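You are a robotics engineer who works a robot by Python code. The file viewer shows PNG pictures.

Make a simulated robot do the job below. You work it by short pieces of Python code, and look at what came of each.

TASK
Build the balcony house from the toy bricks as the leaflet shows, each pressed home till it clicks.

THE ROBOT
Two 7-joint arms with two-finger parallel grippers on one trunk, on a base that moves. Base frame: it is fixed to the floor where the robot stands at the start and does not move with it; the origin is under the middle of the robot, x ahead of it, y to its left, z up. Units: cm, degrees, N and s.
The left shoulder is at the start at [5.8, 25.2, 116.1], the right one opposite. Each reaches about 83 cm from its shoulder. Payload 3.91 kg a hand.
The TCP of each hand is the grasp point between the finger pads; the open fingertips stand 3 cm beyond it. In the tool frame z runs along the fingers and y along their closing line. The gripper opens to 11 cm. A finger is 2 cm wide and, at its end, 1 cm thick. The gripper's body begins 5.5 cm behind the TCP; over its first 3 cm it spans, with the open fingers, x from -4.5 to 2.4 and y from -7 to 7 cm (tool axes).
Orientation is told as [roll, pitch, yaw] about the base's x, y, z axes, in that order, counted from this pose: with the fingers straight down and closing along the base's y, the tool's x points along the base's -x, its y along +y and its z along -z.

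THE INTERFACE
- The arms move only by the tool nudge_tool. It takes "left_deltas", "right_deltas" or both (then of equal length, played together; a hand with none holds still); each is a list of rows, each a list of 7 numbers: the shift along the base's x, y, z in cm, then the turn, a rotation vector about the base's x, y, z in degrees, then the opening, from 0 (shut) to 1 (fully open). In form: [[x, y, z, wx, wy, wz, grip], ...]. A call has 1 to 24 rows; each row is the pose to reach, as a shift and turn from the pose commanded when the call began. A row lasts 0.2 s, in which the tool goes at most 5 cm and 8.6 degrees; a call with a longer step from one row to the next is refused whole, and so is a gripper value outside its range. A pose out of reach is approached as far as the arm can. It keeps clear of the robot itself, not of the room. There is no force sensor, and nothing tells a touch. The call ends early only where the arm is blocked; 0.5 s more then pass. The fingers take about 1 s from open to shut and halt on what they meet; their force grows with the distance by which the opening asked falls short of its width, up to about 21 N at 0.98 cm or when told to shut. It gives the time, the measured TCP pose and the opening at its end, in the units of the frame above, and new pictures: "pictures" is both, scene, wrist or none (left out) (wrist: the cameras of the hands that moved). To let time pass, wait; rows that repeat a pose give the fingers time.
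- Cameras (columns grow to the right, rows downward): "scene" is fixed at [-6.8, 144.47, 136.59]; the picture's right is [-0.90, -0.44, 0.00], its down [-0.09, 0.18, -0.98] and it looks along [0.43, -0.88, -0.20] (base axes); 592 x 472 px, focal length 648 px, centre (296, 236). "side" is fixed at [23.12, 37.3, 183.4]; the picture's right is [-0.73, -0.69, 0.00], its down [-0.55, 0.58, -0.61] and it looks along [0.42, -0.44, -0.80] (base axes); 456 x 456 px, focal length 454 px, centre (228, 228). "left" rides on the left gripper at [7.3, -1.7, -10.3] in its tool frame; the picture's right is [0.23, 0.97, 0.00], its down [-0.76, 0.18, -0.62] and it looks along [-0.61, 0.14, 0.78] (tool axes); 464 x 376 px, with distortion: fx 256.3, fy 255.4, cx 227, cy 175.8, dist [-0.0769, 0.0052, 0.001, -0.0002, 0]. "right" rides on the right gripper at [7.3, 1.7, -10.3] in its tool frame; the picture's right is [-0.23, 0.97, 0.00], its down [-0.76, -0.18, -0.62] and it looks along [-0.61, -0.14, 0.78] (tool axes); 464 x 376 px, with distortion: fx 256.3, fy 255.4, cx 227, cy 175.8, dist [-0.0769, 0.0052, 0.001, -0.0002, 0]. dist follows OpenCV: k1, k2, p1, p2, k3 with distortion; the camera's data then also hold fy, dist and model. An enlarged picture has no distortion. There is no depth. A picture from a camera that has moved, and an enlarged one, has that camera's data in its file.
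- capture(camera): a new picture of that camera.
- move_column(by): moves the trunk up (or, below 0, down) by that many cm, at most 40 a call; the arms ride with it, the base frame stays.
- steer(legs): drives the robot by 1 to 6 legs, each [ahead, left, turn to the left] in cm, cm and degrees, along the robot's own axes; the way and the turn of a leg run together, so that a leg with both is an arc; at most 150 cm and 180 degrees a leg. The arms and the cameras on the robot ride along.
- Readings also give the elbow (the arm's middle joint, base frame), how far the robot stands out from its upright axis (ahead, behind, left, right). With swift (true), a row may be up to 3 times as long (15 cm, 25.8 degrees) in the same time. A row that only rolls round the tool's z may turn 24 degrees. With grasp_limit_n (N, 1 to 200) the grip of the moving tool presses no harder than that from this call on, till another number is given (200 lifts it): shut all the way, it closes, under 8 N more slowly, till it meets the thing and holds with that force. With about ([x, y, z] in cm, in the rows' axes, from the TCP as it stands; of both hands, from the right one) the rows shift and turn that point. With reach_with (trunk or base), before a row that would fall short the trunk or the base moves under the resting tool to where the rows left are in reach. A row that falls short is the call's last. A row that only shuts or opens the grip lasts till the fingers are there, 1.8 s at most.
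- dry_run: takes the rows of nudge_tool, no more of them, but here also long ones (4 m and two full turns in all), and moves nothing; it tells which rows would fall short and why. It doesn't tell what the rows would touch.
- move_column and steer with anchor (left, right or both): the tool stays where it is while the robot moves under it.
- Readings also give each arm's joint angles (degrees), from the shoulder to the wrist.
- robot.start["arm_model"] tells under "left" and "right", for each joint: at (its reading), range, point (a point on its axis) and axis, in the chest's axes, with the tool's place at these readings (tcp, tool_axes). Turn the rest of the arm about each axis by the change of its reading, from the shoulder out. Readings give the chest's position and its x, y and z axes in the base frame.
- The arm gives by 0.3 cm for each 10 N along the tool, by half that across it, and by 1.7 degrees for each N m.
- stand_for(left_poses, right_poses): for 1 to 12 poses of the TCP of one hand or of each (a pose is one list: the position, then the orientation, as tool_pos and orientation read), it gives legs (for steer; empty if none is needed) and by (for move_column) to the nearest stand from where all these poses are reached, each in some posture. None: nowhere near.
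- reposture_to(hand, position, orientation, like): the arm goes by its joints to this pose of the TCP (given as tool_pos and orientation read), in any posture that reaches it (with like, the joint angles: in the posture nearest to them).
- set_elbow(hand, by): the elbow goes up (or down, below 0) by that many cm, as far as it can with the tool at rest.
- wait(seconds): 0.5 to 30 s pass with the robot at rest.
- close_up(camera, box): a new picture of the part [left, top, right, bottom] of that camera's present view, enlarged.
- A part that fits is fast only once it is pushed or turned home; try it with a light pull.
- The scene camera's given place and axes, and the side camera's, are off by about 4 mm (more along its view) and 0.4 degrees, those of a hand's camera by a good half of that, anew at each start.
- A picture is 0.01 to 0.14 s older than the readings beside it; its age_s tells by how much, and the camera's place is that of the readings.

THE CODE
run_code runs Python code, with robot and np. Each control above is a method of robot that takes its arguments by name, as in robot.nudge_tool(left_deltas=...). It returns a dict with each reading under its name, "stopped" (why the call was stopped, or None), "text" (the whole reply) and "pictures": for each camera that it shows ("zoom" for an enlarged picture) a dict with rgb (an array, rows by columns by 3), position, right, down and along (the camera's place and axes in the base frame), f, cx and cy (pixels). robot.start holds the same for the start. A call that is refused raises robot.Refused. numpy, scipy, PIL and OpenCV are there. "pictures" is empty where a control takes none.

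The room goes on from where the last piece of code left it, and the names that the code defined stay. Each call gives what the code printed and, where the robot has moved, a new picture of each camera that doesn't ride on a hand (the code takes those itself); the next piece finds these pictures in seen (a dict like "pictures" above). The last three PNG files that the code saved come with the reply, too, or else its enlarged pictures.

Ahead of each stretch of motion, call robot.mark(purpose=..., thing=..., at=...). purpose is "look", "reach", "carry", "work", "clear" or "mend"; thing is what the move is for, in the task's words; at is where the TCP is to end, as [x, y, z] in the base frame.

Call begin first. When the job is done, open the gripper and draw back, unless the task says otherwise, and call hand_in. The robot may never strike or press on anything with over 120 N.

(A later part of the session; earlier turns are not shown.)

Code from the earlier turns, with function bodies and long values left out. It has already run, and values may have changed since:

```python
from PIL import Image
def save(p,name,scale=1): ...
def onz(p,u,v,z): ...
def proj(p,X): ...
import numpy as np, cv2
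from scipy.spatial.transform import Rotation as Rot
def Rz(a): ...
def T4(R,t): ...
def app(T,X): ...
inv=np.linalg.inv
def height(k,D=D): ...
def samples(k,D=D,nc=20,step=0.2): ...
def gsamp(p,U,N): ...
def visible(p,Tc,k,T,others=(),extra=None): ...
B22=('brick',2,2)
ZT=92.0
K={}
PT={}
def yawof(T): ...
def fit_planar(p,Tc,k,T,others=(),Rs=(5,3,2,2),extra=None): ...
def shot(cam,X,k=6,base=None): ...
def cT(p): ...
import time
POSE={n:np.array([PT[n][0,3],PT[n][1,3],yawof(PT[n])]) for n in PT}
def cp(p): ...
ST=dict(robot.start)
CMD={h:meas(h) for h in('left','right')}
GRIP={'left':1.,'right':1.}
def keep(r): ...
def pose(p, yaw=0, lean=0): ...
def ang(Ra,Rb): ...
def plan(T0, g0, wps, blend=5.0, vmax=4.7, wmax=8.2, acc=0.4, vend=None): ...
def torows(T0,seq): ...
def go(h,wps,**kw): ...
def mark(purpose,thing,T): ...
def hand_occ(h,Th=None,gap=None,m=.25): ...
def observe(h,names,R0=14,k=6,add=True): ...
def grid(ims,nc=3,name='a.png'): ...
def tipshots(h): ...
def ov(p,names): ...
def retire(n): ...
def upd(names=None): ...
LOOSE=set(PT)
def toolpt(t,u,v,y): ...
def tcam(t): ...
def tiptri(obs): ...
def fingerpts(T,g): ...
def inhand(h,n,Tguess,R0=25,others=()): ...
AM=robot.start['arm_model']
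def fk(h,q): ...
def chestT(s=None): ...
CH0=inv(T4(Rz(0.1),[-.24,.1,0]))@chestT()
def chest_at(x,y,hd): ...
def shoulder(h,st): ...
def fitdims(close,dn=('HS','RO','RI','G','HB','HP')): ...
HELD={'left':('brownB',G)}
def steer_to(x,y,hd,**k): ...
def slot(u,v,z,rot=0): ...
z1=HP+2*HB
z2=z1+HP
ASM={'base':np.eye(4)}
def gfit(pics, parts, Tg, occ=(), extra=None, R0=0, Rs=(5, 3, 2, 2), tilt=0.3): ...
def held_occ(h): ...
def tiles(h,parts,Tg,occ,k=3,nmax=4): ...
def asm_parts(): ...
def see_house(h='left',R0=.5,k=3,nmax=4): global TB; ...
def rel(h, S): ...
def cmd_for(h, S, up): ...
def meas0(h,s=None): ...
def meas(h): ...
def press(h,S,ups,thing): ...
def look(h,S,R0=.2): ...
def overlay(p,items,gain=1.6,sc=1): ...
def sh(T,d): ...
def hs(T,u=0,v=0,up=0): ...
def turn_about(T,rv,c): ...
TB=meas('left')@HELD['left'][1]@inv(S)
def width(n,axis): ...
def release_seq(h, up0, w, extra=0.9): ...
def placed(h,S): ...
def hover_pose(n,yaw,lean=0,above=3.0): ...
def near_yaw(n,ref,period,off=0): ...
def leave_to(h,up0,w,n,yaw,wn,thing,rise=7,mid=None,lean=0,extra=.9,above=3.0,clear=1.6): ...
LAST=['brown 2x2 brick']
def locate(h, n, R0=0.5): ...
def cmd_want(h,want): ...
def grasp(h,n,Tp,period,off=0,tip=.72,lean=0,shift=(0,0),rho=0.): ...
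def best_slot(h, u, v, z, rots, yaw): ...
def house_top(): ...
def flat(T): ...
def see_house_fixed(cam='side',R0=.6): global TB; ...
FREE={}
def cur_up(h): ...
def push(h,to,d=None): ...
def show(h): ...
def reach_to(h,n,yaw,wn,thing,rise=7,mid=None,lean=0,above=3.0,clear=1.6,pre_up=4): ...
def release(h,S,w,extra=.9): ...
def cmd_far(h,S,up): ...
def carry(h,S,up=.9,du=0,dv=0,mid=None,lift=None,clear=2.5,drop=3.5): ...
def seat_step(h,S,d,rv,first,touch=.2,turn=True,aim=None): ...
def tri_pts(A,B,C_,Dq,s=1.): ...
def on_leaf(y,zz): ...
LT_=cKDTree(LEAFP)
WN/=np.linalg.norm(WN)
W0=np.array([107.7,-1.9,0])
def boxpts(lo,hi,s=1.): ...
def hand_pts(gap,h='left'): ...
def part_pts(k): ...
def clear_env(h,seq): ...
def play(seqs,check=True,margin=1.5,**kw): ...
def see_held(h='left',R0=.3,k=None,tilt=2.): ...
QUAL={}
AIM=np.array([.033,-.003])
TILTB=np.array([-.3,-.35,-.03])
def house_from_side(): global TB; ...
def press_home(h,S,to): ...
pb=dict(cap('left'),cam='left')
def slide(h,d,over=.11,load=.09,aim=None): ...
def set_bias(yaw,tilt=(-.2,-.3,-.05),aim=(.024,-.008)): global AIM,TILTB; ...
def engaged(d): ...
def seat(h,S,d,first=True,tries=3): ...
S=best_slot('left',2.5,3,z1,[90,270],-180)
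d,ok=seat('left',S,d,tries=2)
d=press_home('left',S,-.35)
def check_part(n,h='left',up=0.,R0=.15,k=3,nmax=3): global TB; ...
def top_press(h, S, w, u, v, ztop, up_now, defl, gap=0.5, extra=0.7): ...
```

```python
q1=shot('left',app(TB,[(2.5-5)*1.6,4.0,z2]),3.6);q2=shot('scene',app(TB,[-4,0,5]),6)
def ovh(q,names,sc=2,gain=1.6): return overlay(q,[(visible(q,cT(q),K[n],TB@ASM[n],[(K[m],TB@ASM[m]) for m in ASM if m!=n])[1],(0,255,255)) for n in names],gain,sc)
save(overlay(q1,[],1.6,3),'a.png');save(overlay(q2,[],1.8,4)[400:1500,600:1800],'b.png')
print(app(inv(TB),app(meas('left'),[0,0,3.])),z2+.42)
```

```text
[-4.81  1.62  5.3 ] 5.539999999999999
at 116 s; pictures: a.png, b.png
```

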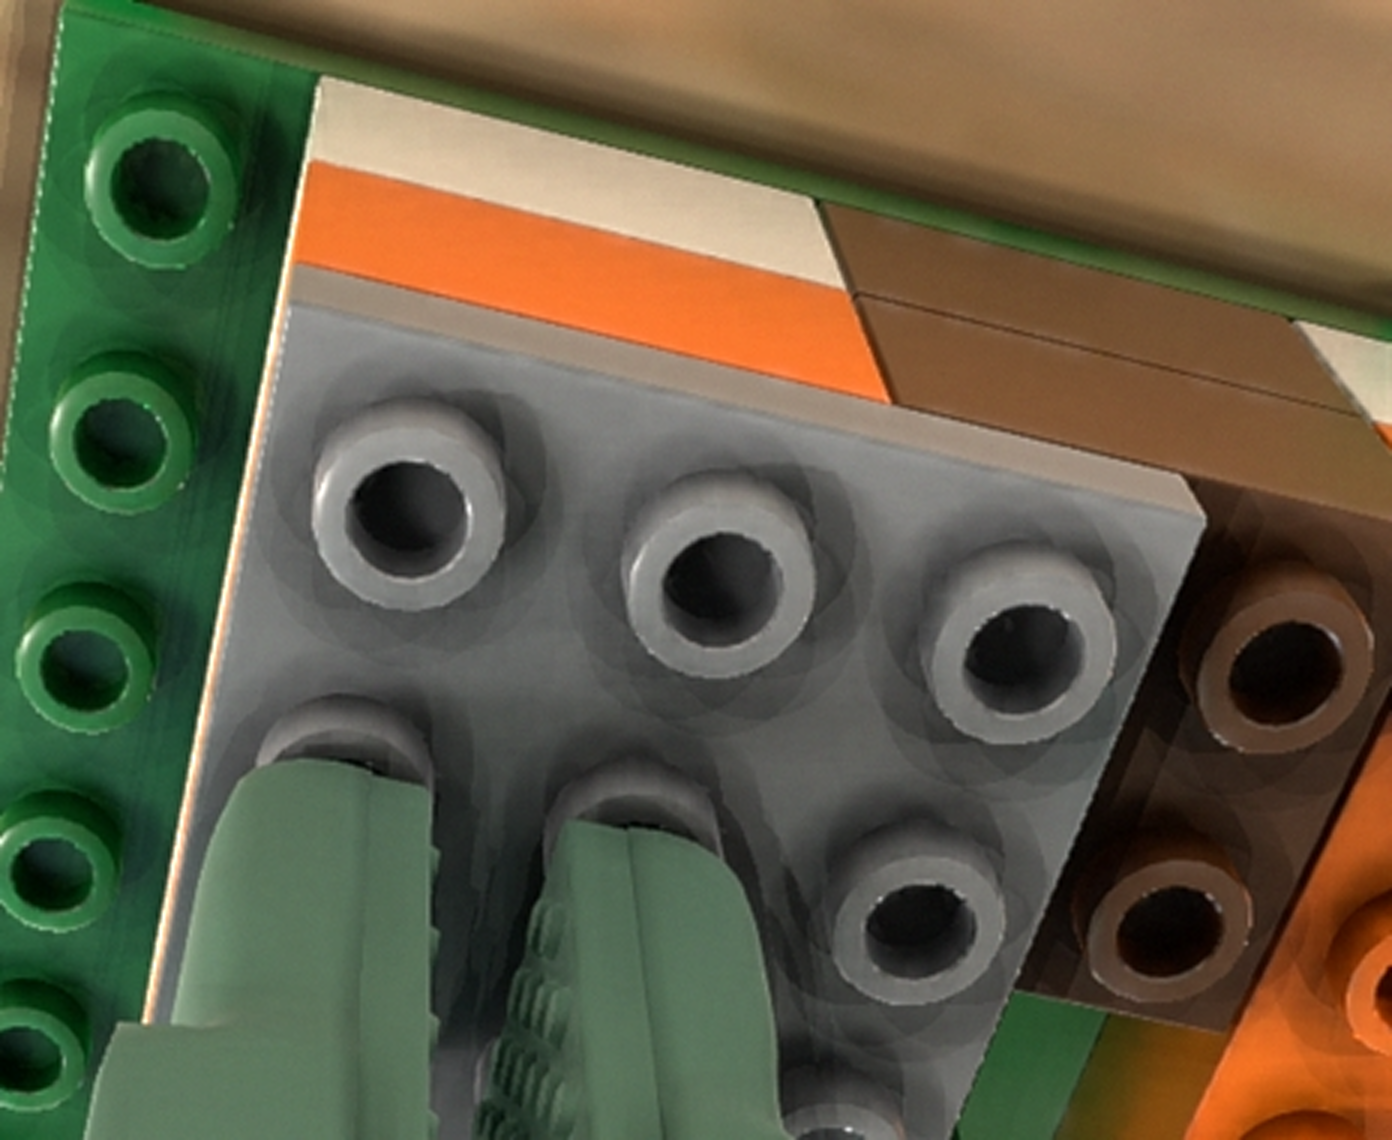

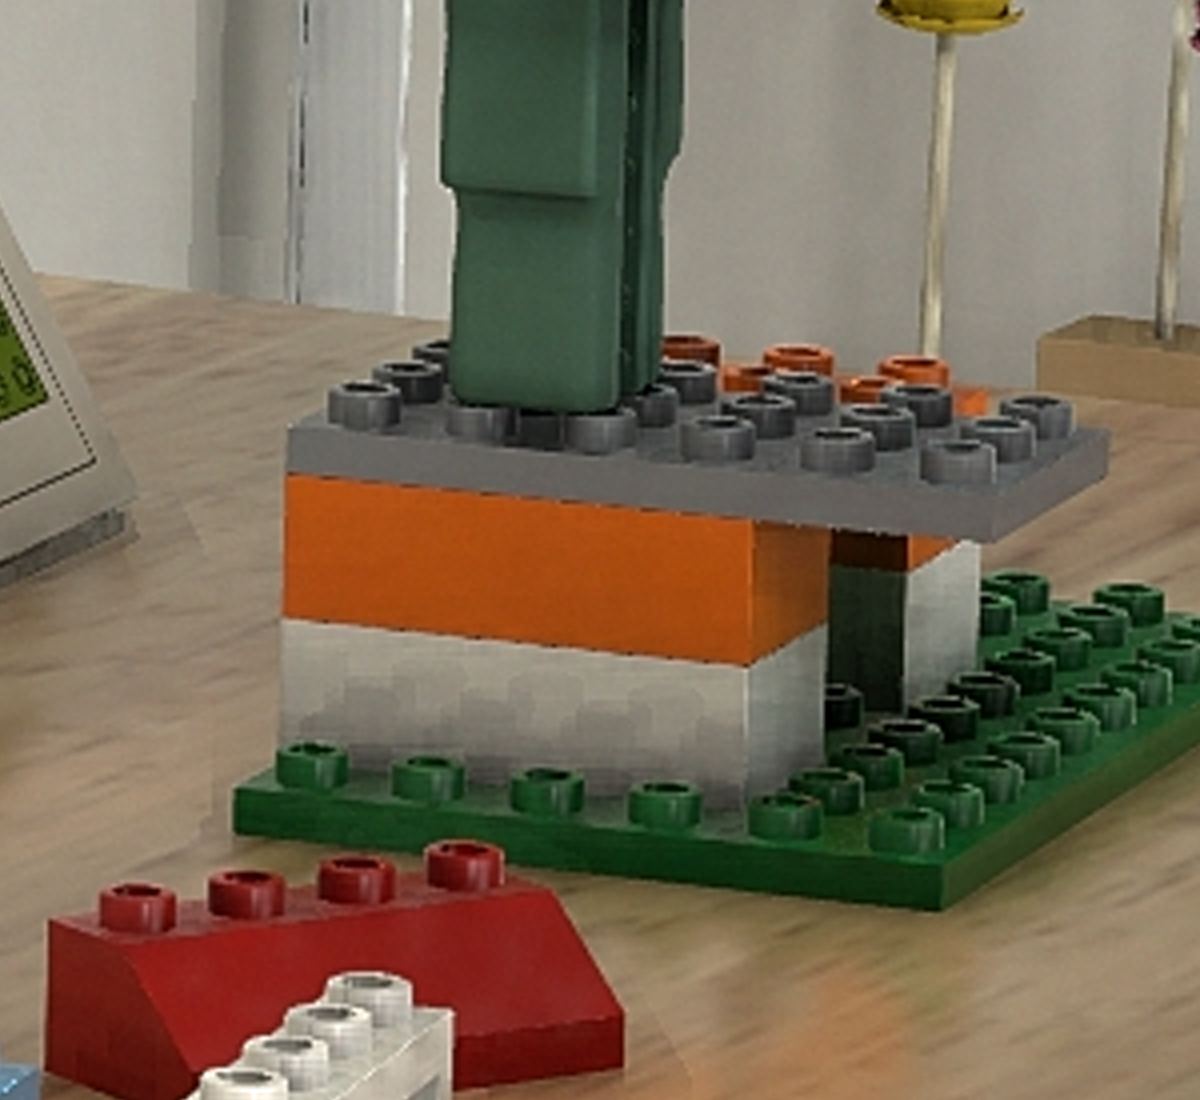

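```python
q=shot('scene',[95,-39,ZT+1],6)
a=overlay(q,[],2.2,8)[1550:2250,2000:2800];u0,v0=2000,1550
b=np.array(Image.fromarray(overlay(pb,[],2.2,1)).crop((424,245,464,290)).resize((800,900),Image.BICUBIC))[:700]
save(np.hstack([a,b]),'a.png')
```

```text
at 116 s; pictures: a.png
```

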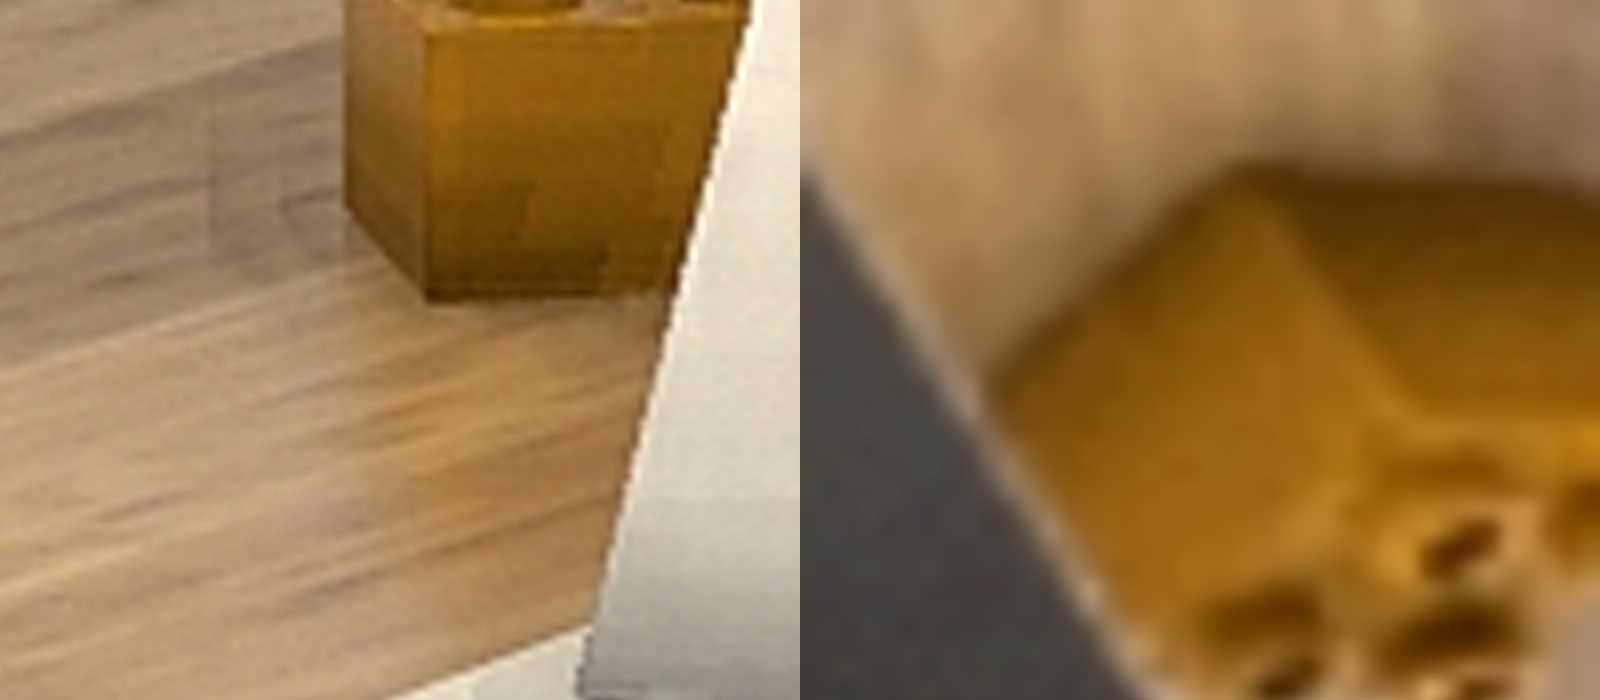

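```python
qs=cp(q);pbs=cp(pb)
A=onz(qs,(2000+428)/8,(1550+300)/8,ZT);B=onz(qs,(2000+346)/8,(1550+207)/8,ZT);C_=onz(qs,(2000+668)/8,(1550+290)/8,ZT)
print(A,B,C_,np.linalg.norm(A-B))
a2=onz(pbs,424+(1240-800)/20,245+170/20,ZT);b2=onz(pbs,424+(990-800)/20,245+385/20,ZT);c2=onz(pbs,464,245+190/20,ZT);print(a2,b2,c2,np.degrees(np.arctan2(*(c2-a2)[1::-1])),np.degrees(np.arctan2(*(b2-a2)[1::-1])))
K['yelD']=B22
best=None
for y0 in range(-70,-30,5):
    e1=Rz(y0)[:,0];e2=Rz(y0)[:,1];T=T4(Rz(y0),A+1.575*(e1-e2))
    ex=lambda Xw,cam,U: U[:,0]>(2000+745)/8-(U[:,1]-1550/8)*(745-580)/650-2
    T=fit_planar(q,cT(q),B22,T,Rs=(3,2,2),extra=ex);idx,U,N=visible(q,cT(q),B22,T,extra=ex);sc=np.sqrt(gsamp(q,U[:,None],N[:,None])).mean()
    if best is None or sc>best[0]: best=(sc,T,U)
T=best[1];print(T[:3,3],yawof(T));PT['yelD']=T;POSE['yelD']=np.array([T[0,3],T[1,3],yawof(T)]);LOOSE.add('yelD')
a=overlay(q,[(best[2],(0,255,255))],2.2,8)[1300:2000,2100:2900]
b=overlay(pb,[(proj(pbs,app(T,samples(B22)[0]))-.5,(0,255,255))],2.2,16)[245*16:245*16+700,414*16:]
save(np.hstack([a,b]),'a.png')
```

```text
[ 95.01 -36.98  91.05] [ 96.97 -39.34  91.05] [ 93.71 -38.01  91.05] 3.0659762444483323
[ 94.86 -36.86  91.05] [ 92.94 -38.38  91.05] [ 96.83 -39.09  91.05] -48.451055332736225 -141.69374724099808
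[ 94.71 -39.01  91.05] -50.786231100964486
at 116 s; pictures: a.png
```

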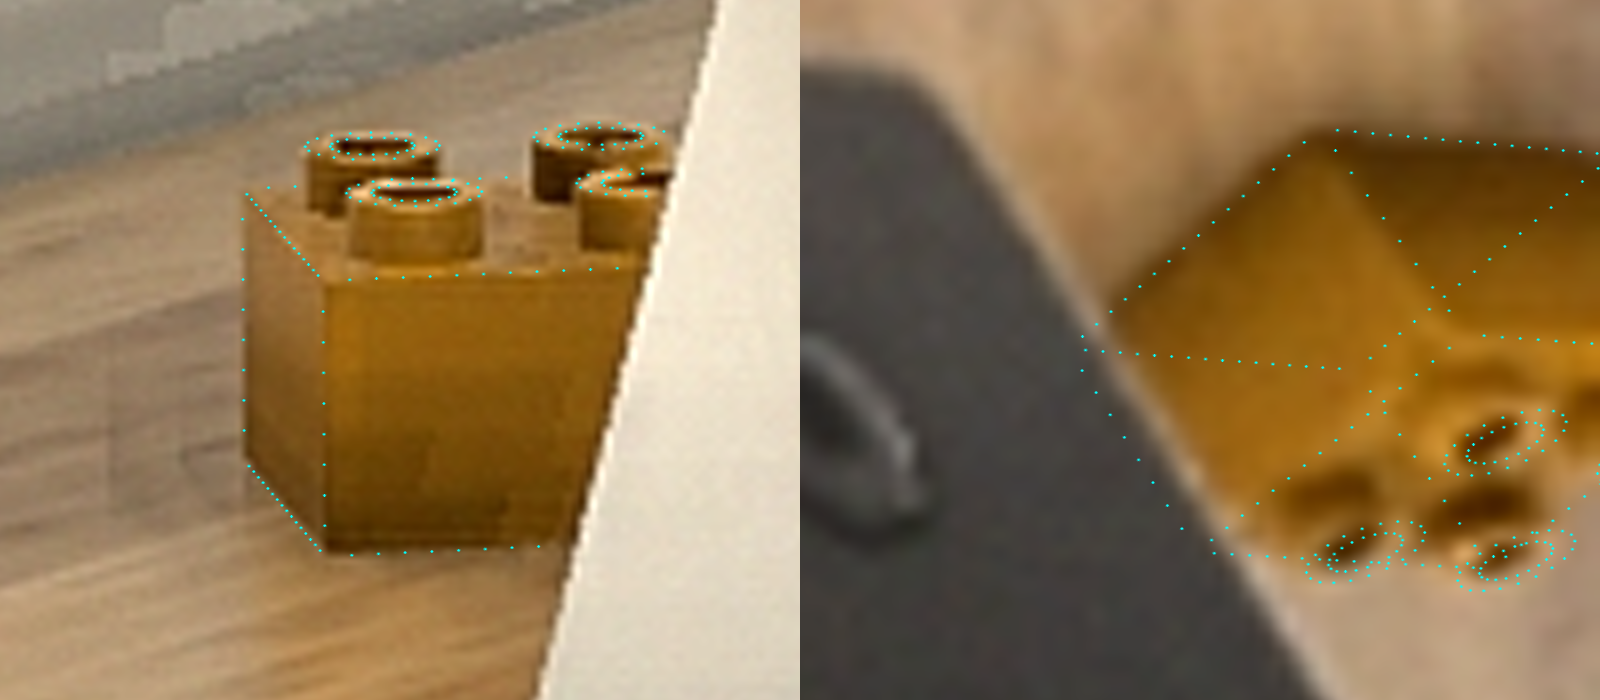

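```python
from scipy.optimize import differential_evolution
def chest_at(x,y,hd,dz=0):
    C=CH0.copy();C=T4(Rot.from_euler('y',-1.06*dz,degrees=True).as_matrix()@C[:3,:3],C[:3,3]+[-.27*dz,0,dz+.3]);return T4(Rz(hd),[x,y,0])@C
L1=np.linalg.norm(np.array(AM['left']['point'][3])-AM['left']['point'][1]);L2=np.linalg.norm(np.array(AM['left']['point'][5])-AM['left']['point'][3])
def elbow_at(s,w,sw):
    d=np.linalg.norm(w-s);n=(w-s)/d;a=(L1**2-L2**2+d*d)/(2*d);r=np.sqrt(max(L1**2-a*a,0))
    left=np.cross([0,0,1],n);left/=np.linalg.norm(left);upv=np.cross(n,left)
    return s+a*n+r*(np.cos(np.radians(sw))*left+np.sin(np.radians(sw))*upv)
SF=np.linspace(0,1,13);RF=np.where(SF<.08,7.5,np.where(SF<.42,5.2,np.where(SF<.8,6.6,5.4)))
def arm_clear(s,e,w):
    P=np.vstack([e+SF[:,None]*(w-e),s+SF[:,None]*(e-s)]);R=np.r_[RF,np.full(13,6.)]
    return min((LT_.query(P)[0]-R).min(),((P-W0)@WN-R).min(),(P[:,2]-R-ZT-2.4).min())
BODY=np.array([[12,18],[12,-18],[-10,19.5],[-10,-19.5],[-28,15],[-28,-15]])
def body_gap(x,y,hd):
    P=BODY@Rz(hd)[:2,:2].T+[x,y];return ((45.6+.108*P[:,1]-P[:,0])*.994).min()
TIPZ=2.82
def lean_grasp(c,yaw,lean,low=.65):
    W=pose([0,0,0],yaw,lean);corner=np.array([np.sign(lean)*.9 if lean else 0,0,TIPZ]);
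    if abs(lean)<20: corner[0]*=abs(lean)/20
    W[:3,3]=np.array([c[0],c[1],ZT+low])-W[:3,:3]@corner;return W
def hand_clear(W,gap):
    P=app(W,hand_pts(gap));hi=P[:,2]>ZT+2
    return min(LT_.query(P)[0].min(),((P-W0)@WN).min(),(app(W,hand_pts(gap)[hand_pts(gap)[:,2]<-5.4])[:,2]-ZT).min())
def search(n,yaws,leans,gap,dzs=(0,0.001)):
    for yaw in yaws:
        for lean in leans:
            W=lean_grasp(POSE[n],yaw,lean);hc=hand_clear(W,gap);w=app(W,[0,0,-19.])
            if hc<.3: print(round(yaw),lean,'hand',round(hc,1));continue
            def f(v):
                s=app(chest_at(*v[:4]),AM['left']['point'][1]);d=np.linalg.norm(w-s)
                return -arm_clear(s,elbow_at(s,w,v[4]),w)+3*max(0,d-62)+3*max(0,2.5-body_gap(*v[:3]))
            r=differential_evolution(f,[(10,35),(-40,15),(-100,0),dzs,(-60,100)],seed=1,maxiter=40,popsize=10,polish=False)
            s=app(chest_at(*r.x[:4]),AM['left']['point'][1])
            print(round(yaw),lean,'hand',round(hc,1),'arm',round(-r.fun,1),r.x.round(0),'sh',s.round(0),'el',elbow_at(s,w,r.x[4]).round(0),'wr',w.round(0))
t=time.time()
search('yelD',[-50.8,-140.8],[-10,0,10,20,30],4.2,(-8,9))
search('yelD',[-95.8,-85],[30,40,45],5.4,(-8,9));search('yelD',[84.2],[-45,-55],5.4,(-8,9));print(time.time()-t)
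```

```text
-51 -10 hand 1.0 arm 0.6 [ 21. -29. -92.   9.  85.] sh [ 46. -34. 126.] el [ 77. -37. 137.] wr [ 97. -42. 113.]
-51 0 hand 1.2 arm -0.3 [ 22. -23. -92.   9.  83.] sh [ 47. -28. 125.] el [ 77. -32. 138.] wr [ 95. -39. 114.]
-51 10 hand 0.3 arm -1.5 [ 22. -17. -92.   9.  69.] sh [ 47. -21. 125.] el [ 78. -24. 138.] wr [ 93. -36. 113.]
-51 20 hand 0.2
-51 30 hand 0.1
-141 -10 hand 2.0 arm -1.7 [ 22. -21. -92.   9.  68.] sh [ 47. -26. 126.] el [ 78. -28. 137.] wr [ 92. -41. 113.]
-141 0 hand 1.9 arm -0.3 [ 22. -23. -92.   9.  83.] sh [ 47. -28. 125.] el [ 77. -32. 138.] wr [ 95. -39. 114.]
-141 10 hand 0.4 arm 0.8 [ 22. -24. -92.   9.  84.] sh [ 47. -29. 126.] el [ 78. -32. 137.] wr [ 97. -37. 113.]
-141 20 hand -0.9
-141 30 hand -2.2
-96 30 hand 2.0 arm 2.6 [ 25.  10. -92.  -8. -21.] sh [ 50.   1. 108.] el [ 83.  -2. 104.] wr [ 96. -29. 111.]
-96 40 hand 1.8 arm 3.6 [ 25.  10. -92.  -7. -13.] sh [ 50.   1. 108.] el [ 83.   2. 105.] wr [ 96. -26. 109.]
-96 45 hand 1.7 arm 3.6 [ 25.  14. -93.  -0. -11.] sh [ 50.   7. 116.] el [ 82.   3. 109.] wr [ 96. -24. 108.]
-85 30 hand 1.1 arm 1.9 [ 25.  11. -92.  -8. -22.] sh [ 50.   2. 108.] el [ 83.  -1. 103.] wr [ 94. -29. 111.]
-85 40 hand 0.7 arm 3.1 [ 25.  12. -90.  -8. -14.] sh [ 50.   4. 108.] el [ 83.   3. 104.] wr [ 94. -26. 109.]
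-85 45 hand 0.7 arm 3.7 [ 25.  15. -91.  -8. -11.] sh [ 51.   7. 108.] el [ 84.   5. 105.] wr [ 93. -24. 108.]
84 -45 hand 1.7 arm 3.6 [ 25.  14. -93.  -0. -11.] sh [ 50.   7. 116.] el [ 82.   3. 109.] wr [ 96. -24. 108.]
84 -55 hand 1.3 arm 3.7 [ 21.   6. -69.  -4.   6.] sh [ 47.   9. 112.] el [ 80.   4. 110.] wr [ 96. -22. 105.]
12.67911958694458
at 116 s; pictures: none, as the robot has not moved
```

```python
for yaw,lean in((-95.8,45),(-95.8,48),(84.2,-55)):
    W=lean_grasp(POSE['yelD'],yaw,lean,.3);w=app(W,[0,0,-19.]);print(yaw,lean,'hand',round(hand_clear(W,5.4),1),w)
    for sx in(41,43,45,47):
        row=[]
        for sy in(-6,-3,0,3,6):
            s=np.array([sx,sy,116.3]);d=np.linalg.norm(w-s)
            row.append('%.0f:%4.1f/%4.1f'%(d,arm_clear(s,elbow_at(s,w,5),w),arm_clear(s,elbow_at(s,w,-20),w)))
        print(sx,row)
for hd in(-20,-30,-40,-50,-60,-70):
    s0=app(chest_at(0,0,hd),AM['left']['point'][1]);out=[]
    for sx,sy in((35,-2),(44,1)):
        b=np.array([sx,sy])-s0[:2];out.append((b.round(1).tolist(),round(body_gap(b[0],b[1],hd),1)))
    print(hd,out)
```

```text
-95.8 45 hand 1.5 [ 96.2  -24.29 107.41]
41 ['59:-1.4/-0.9', '60:-1.4/-0.8', '61:-1.5/-1.0', '62:-1.8/-1.4', '64:-2.7/-2.5']
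43 ['57:-0.3/ 0.3', '58:-0.1/ 0.5', '59:-0.1/ 0.4', '60:-0.3/ 0.2', '62:-0.7/-0.3']
45 ['55: 0.7/ 1.4', '56: 1.0/ 1.6', '57: 1.1/ 1.7', '59: 1.0/ 1.6', '60: 0.8/ 1.3']
47 ['53: 1.7/ 2.5', '54: 2.0/ 2.7', '56: 2.1/ 2.8', '57: 2.1/ 2.8', '58: 2.0/ 2.6']
-95.8 48 hand 1.6 [ 96.29 -23.48 106.62]
41 ['59:-0.8/-0.3', '60:-0.7/-0.2', '61:-0.7/-0.3', '62:-1.0/-0.7', '63:-1.9/-1.6']
43 ['57: 0.4/ 0.9', '58: 0.6/ 1.1', '59: 0.6/ 1.1', '60: 0.5/ 0.9', '62: 0.1/ 0.5']
45 ['55: 1.4/ 2.0', '56: 1.6/ 2.3', '57: 1.8/ 2.4', '59: 1.8/ 2.3', '60: 1.6/ 2.1']
47 ['53: 2.4/ 3.1', '54: 2.6/ 3.3', '55: 2.7/ 3.4', '57: 2.8/ 3.4', '58: 2.7/ 3.3']
84.2 -55 hand 1.3 [ 96.46 -21.74 104.6 ]
41 ['59: 0.7/ 1.1', '60: 0.8/ 1.2', '61: 0.9/ 1.2', '62: 0.6/ 0.9', '63: 0.0/ 0.2']
43 ['57: 1.8/ 2.3', '58: 2.1/ 2.5', '59: 2.2/ 2.6', '60: 2.1/ 2.5', '61: 1.9/ 2.2']
45 ['55: 2.9/ 3.4', '56: 3.2/ 3.7', '57: 3.3/ 3.7', '58: 3.4/ 3.7', '60: 3.3/ 3.7']
47 ['53: 3.7/ 3.2', '54: 3.7/ 3.4', '55: 3.7/ 3.7', '57: 3.7/ 3.7', '58: 3.7/ 3.7']
-20 [([20.7, -23.5], np.float64(6.2)), ([29.7, -20.5], np.float64(-2.4))]
-30 [([17.2, -20.7], np.float64(7.7)), ([26.2, -17.7], np.float64(-0.9))]
-40 [([14.2, -17.4], np.float64(9.3)), ([23.2, -14.4], np.float64(0.7))]
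-50 [([11.9, -13.5], np.float64(10.9)), ([20.9, -10.5], np.float64(2.3))]
-60 [([10.2, -9.3], np.float64(12.5)), ([19.2, -6.3], np.float64(3.9))]
-70 [([9.3, -4.9], np.float64(14.1)), ([18.3, -1.9], np.float64(5.5))]
at 116 s; pictures: none, as the robot has not moved
```

```python
T=CMD['left'].copy();T0=sh(T,[0,0,1.9])
yw=near_yaw('greyA',-90,180,90);print(yw)
mark('reach','grey 3x6 plate',[93.2,10.8,94.1]);LAST[0]='grey 3x6 plate'
go('left',[(sh(T0,[0,0,2]),.05),(sh(T0,[0,0,5.5]),.15),(pose([60,-12,104.5],-120),.7),(pose([82,9,103],yw+3),1)],blend=4)
steer_to(20.3,-24,-20)
Th=hover_pose('greyA',yw,0,3.2)
go('left',[(sh(Th,[0,0,2.5]),1),(Th,1)],blend=2,vend=.3)
Tp,inl=locate('left','greyA')
house_from_side()
```

```text
-77.38085547982726
clearance leaflet, wall [ 8.79 19.32]
left t 119.9 pos [ 81.87   8.95 103.07] err [ 0.07 -0.14 -0.07] gap 10.86 q [113, 62, -79, 70, 86, -100, -50] elbow [53, 19, 117]
base [20.06, -24.26, -19.9] [60.3, 28.0, 60.1, 64.9]
left t 121.4 pos [ 88.78   6.71 103.09] err [ 0.06 -0.14 -0.07] gap 10.86 q [113, 62, -79, 70, 86, -100, -50] elbow [60, 18, 117]
right t 121.4 pos [ 38.94 -74.51 110.08] err [ 0.    0.17 -0.11] gap 11.01 q [125, 84, -78, 124, -76, 109, -138] elbow [11, -83, 119]
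clearance leaflet, wall [19.26  8.33]
left t 122.8 pos [93.23 10.77 97.9 ] err [-0.05 -0.11  0.02] gap 10.86 q [108, 56, -78, 50, 83, -94, -64] elbow [63, 15, 116]
greyA inl 0.93 n 916 [93.09, 10.855, 91.187] -167.55 moved [-0.15  0.05  0.14] -0.16
side house inl 0.73 [ 55.63 -49.61  91.05] -90.59 vs [ 55.64 -49.35  91.11] -90.68
at 123 s; pictures: scene, side, a.png
```

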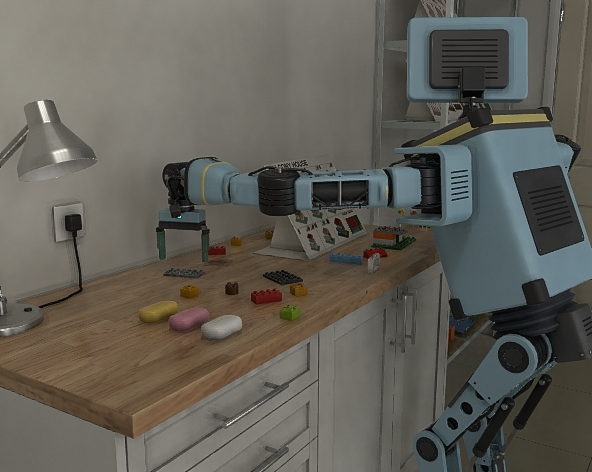

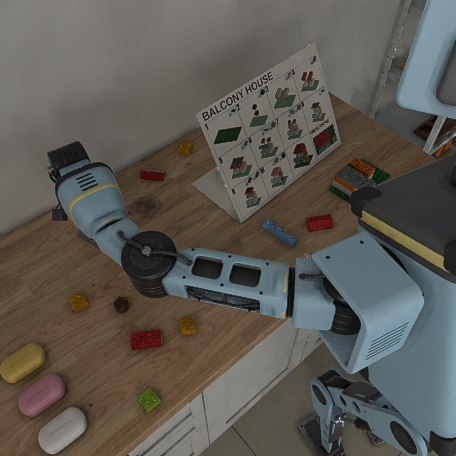

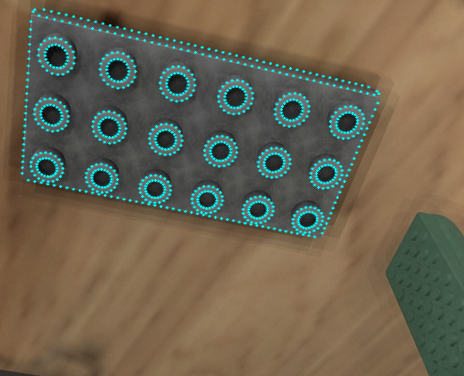

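```python
ims=grasp('left','greyA',Tp,180,off=90,tip=0.0)
assert 9.3<ST['left_finger_gap']<9.6 and QUAL['held']>.8
set_bias(-90,tilt=(-.1,-.1,-.03),aim=(.005,-.005))
S=best_slot('left',5.5,3,z1,[90,270],-90)
carry('left',S,up=1.0,du=.4,mid=[pose([63,-6,103],-85)])
d=look('left',S,.4)
```

```text
clearance leaflet, wall [23.42  8.4 ]
left t 124.8 pos [93.17 10.94 94.23] err [-0.01 -0.06  0.02] gap 9.49 q [104, 56, -78, 50, 83, -90, -64] elbow [63, 15, 114]
held greyA inl 0.90 n 933 [-0.101, -0.005, 2.962] slip [-0.06  0.02 -0.04] [-0.1  -0.03 -0.01]
clearance leaflet, wall [6.64 8.45]
left t 129.8 pos [ 55.6 -50.7  99.5] err [-0.04 -0.23 -0.22] gap 9.49 q [113, -8, -86, 80, 88, -94, 17] elbow [62, -20, 116]
held greyA inl 0.95 n 933 [-0.111, -0.003, 2.96] slip [-0.01  0.   -0.  ] [0.06 0.09 0.06]
house inl 0.97 n 1178 [55.66, -49.569, 91.128] [ -0.33   0.14 -90.64] moved [-0.03 -0.03  0.02]
off slot: u,v,up [0.581, 0.031, 0.77] turn [ 0.27 -0.06 -0.48]
at 130 s; pictures: scene, side, a.png
```

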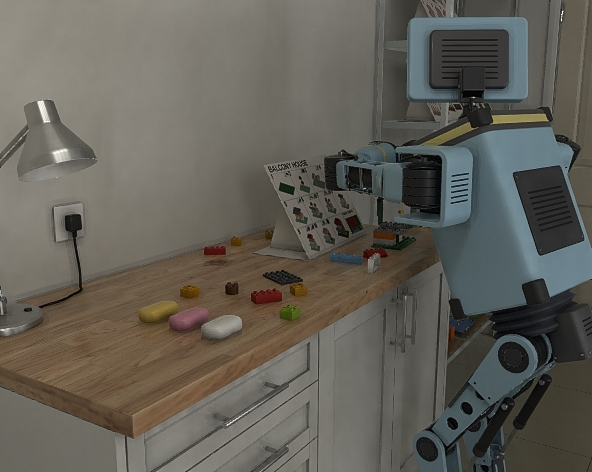

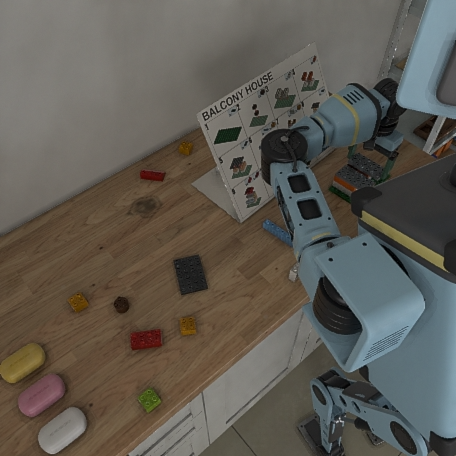

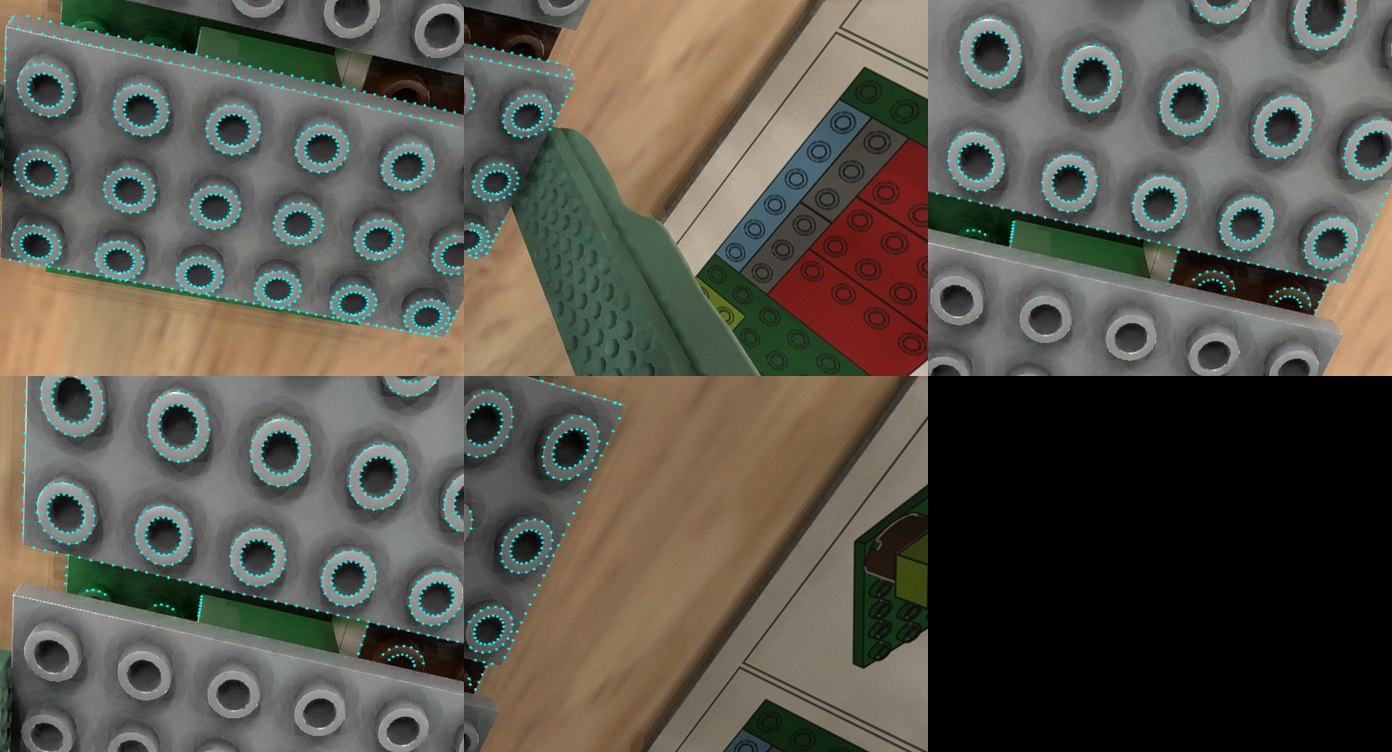

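```python
def seat_step(h,S,d,rv,first,touch=.2,turn=True,aim=None):
    C=CMD[h].copy();e=(AIM if aim is None else np.array(aim))-d[:2];c=e-np.sign(e)*np.minimum(.2*np.abs(e),.02)
    if first: FREE['z']=C[2,3]-d[2]
    e=rv-TILTB;e=np.where(np.abs(e)>[.45,.45,.18],e,0)*(1 if first else np.array([0,0,1]))*.85
    if turn and np.any(e): C=turn_about(C,TB[:3,:3]@-e,app(C@HELD[h][1],[0,0,0]))
    C=hs(C,c[0],c[1],0);z=lambda u:sh(C,[0,0,FREE['z']+u-CMD[h][2,3]])
    ups=[.57,.55,.46,touch] if first else [.52,.42,touch]
    seq=[(z(u),GRIP[h]) for u in ups]
    if first and np.linalg.norm(c)>.3: seq=[(hs(z(.6),-c[0]*.45,-c[1]*.45),GRIP[h])]+seq
    elif first: seq[0]=(z(max(.62,d[2]*.8)),GRIP[h])
    if not first: seq=[(sh(CMD[h],[0,0,FREE['z']+.48-CMD[h][2,3]]),GRIP[h])]+seq
    mark('carry',LAST[0],z(0))
    play({h:seq},check=False)
def engaged(d): return d[0][2]<(.385 if K[HELD[HAND[0]][0]][0]=='plate' else .37) and np.abs(d[0][:2]-AIM).max()<.05
HAND=['left']
d,ok=seat('left',S,d,tries=2);print(ok)
if ok: d=press_home('left',S,-.4)
```

```text
left t 131.1 pos [ 55.74 -50.02  99.03] err [ 0.16 -0.11 -0.07] gap 9.49 q [112, -7, -86, 82, 88, -94, 18] elbow [63, -20, 116]
held greyA inl 0.95 n 881 [-0.108, -0.004, 2.956] slip [ 0. -0. -0.] [ 0.01  0.01 -0.  ]
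house inl 0.97 n 1522 [55.707, -49.501, 91.075] [ -0.28   0.11 -90.64] moved [ 0.05  0.07 -0.05]
off slot: u,v,up [-0.026, 0.16, 0.401] turn [ 0.13 -0.06  0.01]
left t 132.3 pos [ 55.54 -50.1   99.  ] err [ 0.12 -0.13 -0.07] gap 9.49 q [112, -7, -86, 82, 88, -94, 18] elbow [62, -20, 116]
held greyA inl 0.96 n 882 [-0.107, -0.004, 2.955] slip [ 0. -0. -0.] [0.01 0.01 0.01]
house inl 0.96 n 1491 [55.649, -49.495, 91.098] [ -0.09   0.06 -90.77] moved [-0.06  0.01  0.02]
off slot: u,v,up [0.049, -0.068, 0.395] turn [ 0.14 -0.02  0.18]
False
at 132 s; pictures: scene, side, a.png
```

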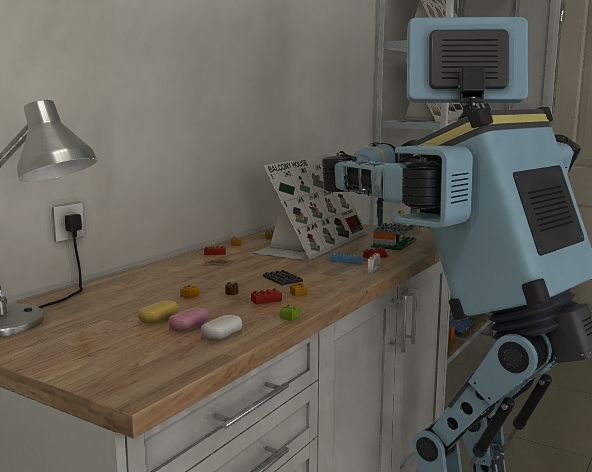

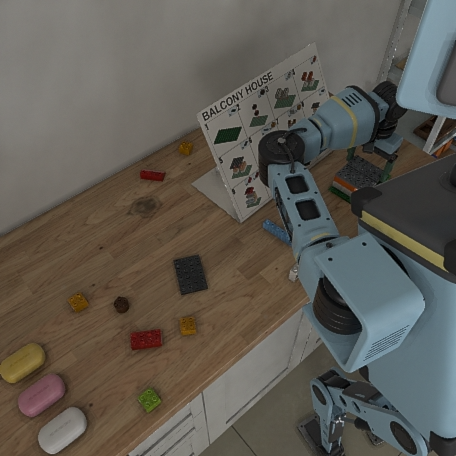

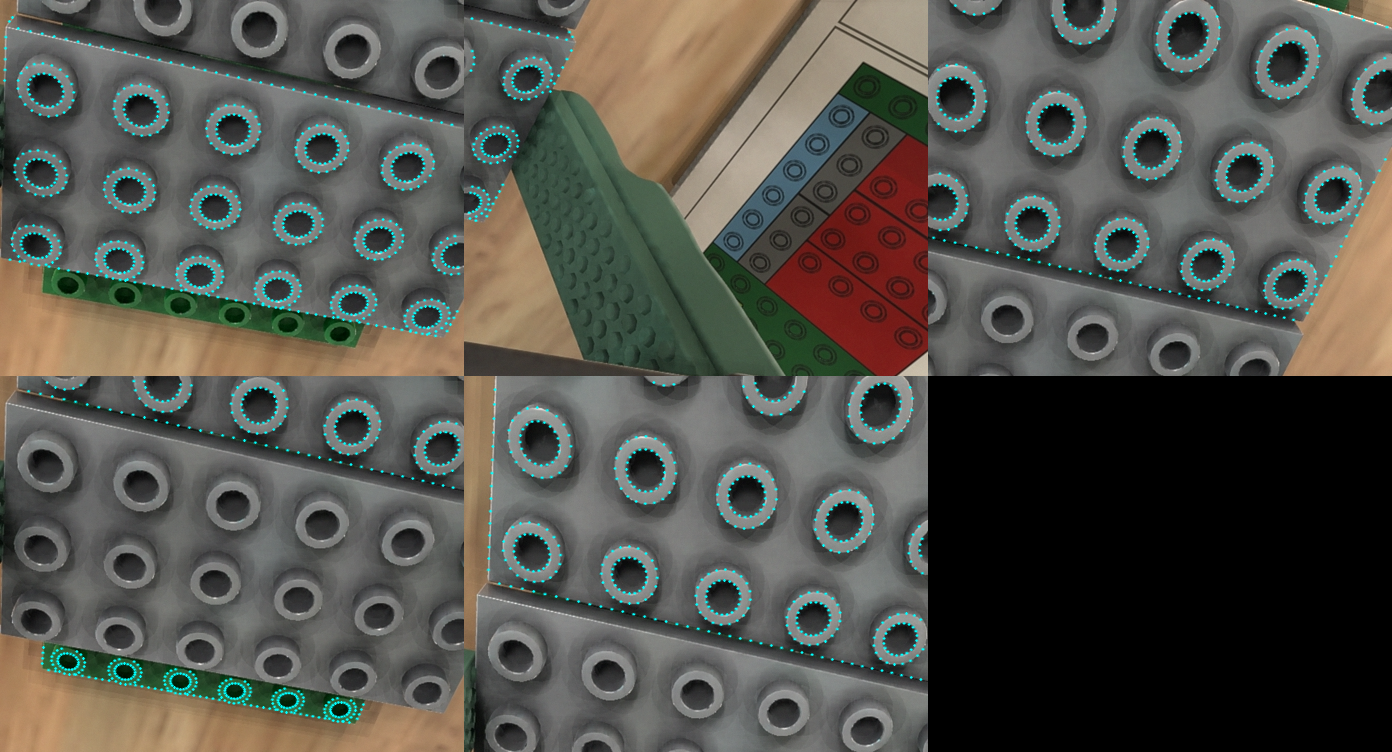

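```python
AIM=np.array([0.,0.])
slide('left',d,over=.09,load=.15,aim=AIM)
d=look('left',S,.2);print(engaged(d))
```

```text
left t 133.6 pos [ 55.6  -49.96  99.07] err [ 0.1  -0.08  0.01] gap 9.49 q [112, -7, -86, 82, 88, -94, 18] elbow [62, -20, 116]
held greyA inl 0.96 n 880 [-0.108, -0.004, 2.956] slip [-0.  0.  0.] [-0.01 -0.01 -0.  ]
house inl 0.96 n 1681 [55.682, -49.384, 91.156] [ -0.26   0.12 -90.56] moved [0.03 0.11 0.06]
off slot: u,v,up [0.008, -0.001, 0.348] turn [ 0.19 -0.05 -0.05]
True
at 134 s; pictures: scene, side, a.png
```

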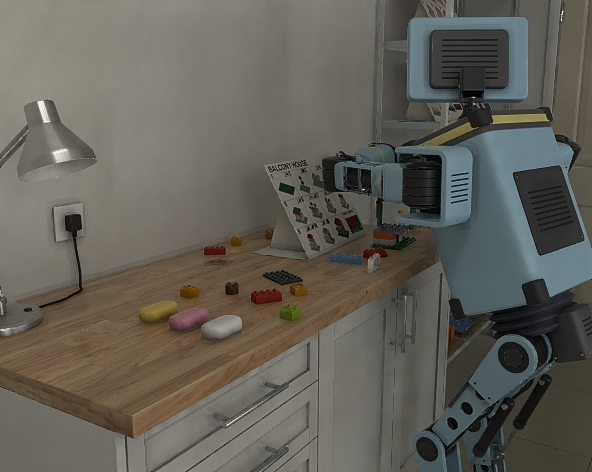

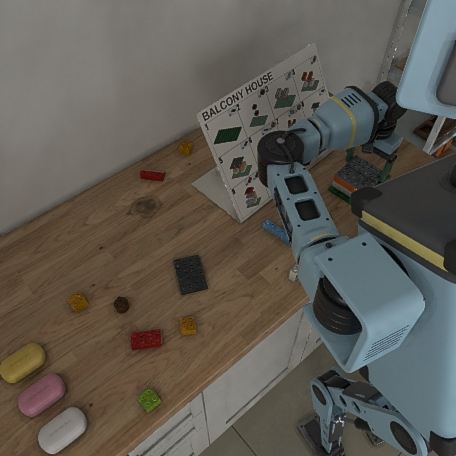

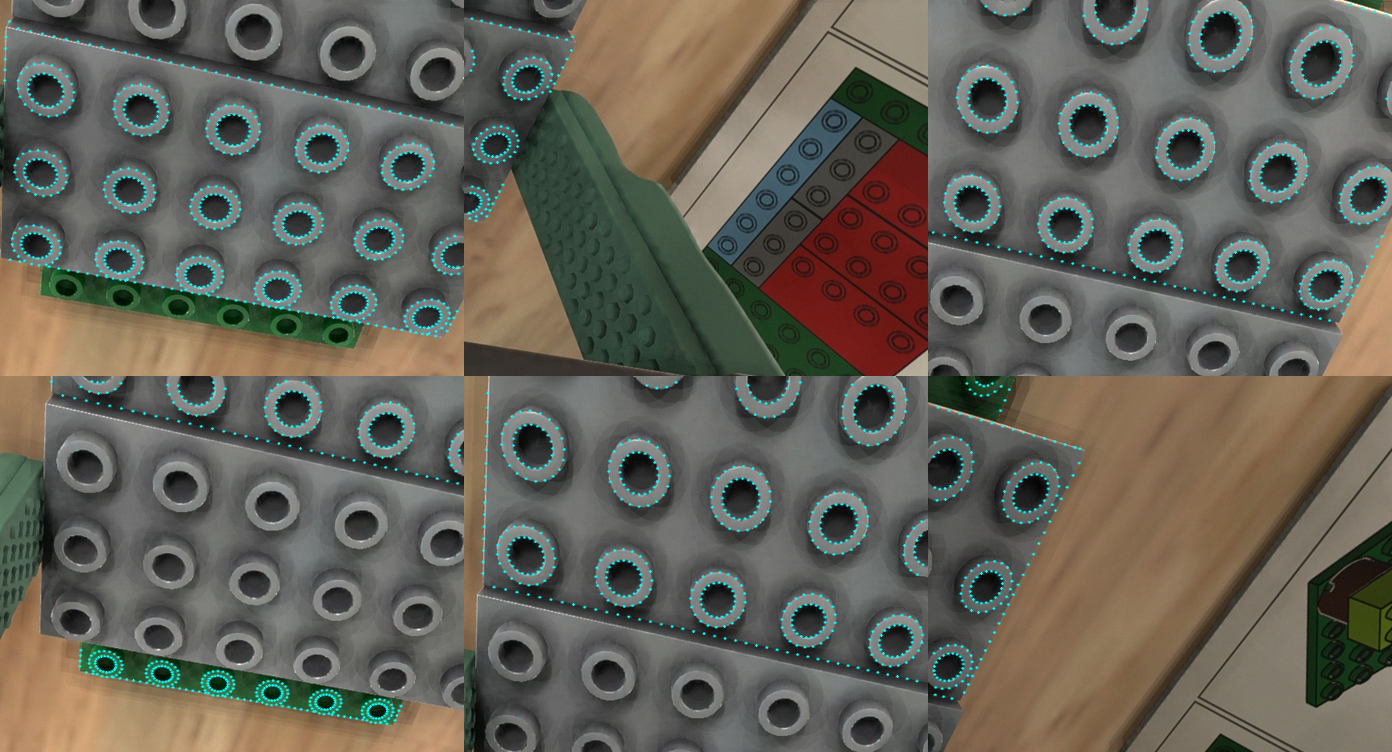

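```python
d=press_home('left',S,-.35)
assert d[0][2]<.345
top_press('left',S,9.6,5.9,4.0,z2+.42-.22,d[0][2],1.75)
print('tips',app(inv(TB),app(meas('left'),[0,0,3.])))
check_part('greyA');print('tips',app(inv(TB),app(meas('left'),[0,0,3.])))
q2=shot('scene',app(TB,[-2,0,5]),6);save(overlay(q2,[],1.8,4)[400:1500,600:1800],'b.png')
```

```text
left t 134.2 pos [ 55.59 -49.95  99.02] err [ 0.07 -0.06  0.4 ] gap 9.49 q [113, -7, -87, 82, 88, -93, 18] elbow [62, -20, 116]
held greyA inl 0.96 n 880 [-0.109, -0.003, 2.957] slip [-0.  0.  0.] [0.   0.01 0.  ]
house inl 0.97 n 1715 [55.674, -49.383, 91.09] [ -0.14   0.06 -90.54] moved [-0.01  0.   -0.07]
off slot: u,v,up [0.01, -0.001, 0.302] turn [ 0.37 -0.22 -0.06]
left t 138.4 pos [ 57.29 -50.61  99.44] err [0.13 0.06 1.51] gap 0.45 q [112, -8, -86, 78, 88, -94, 14] elbow [62, -21, 116]
tips [1.32 1.65 5.34]
greyA rest inl 0.98 (1037) part inl 0.98 (525) off [-0.003, -0.004, 0.003] [ 0.27 -0.15 -0.05]
tips [1.4  1.65 5.33]
at 138 s; pictures: scene, side, a.png, b.png
```

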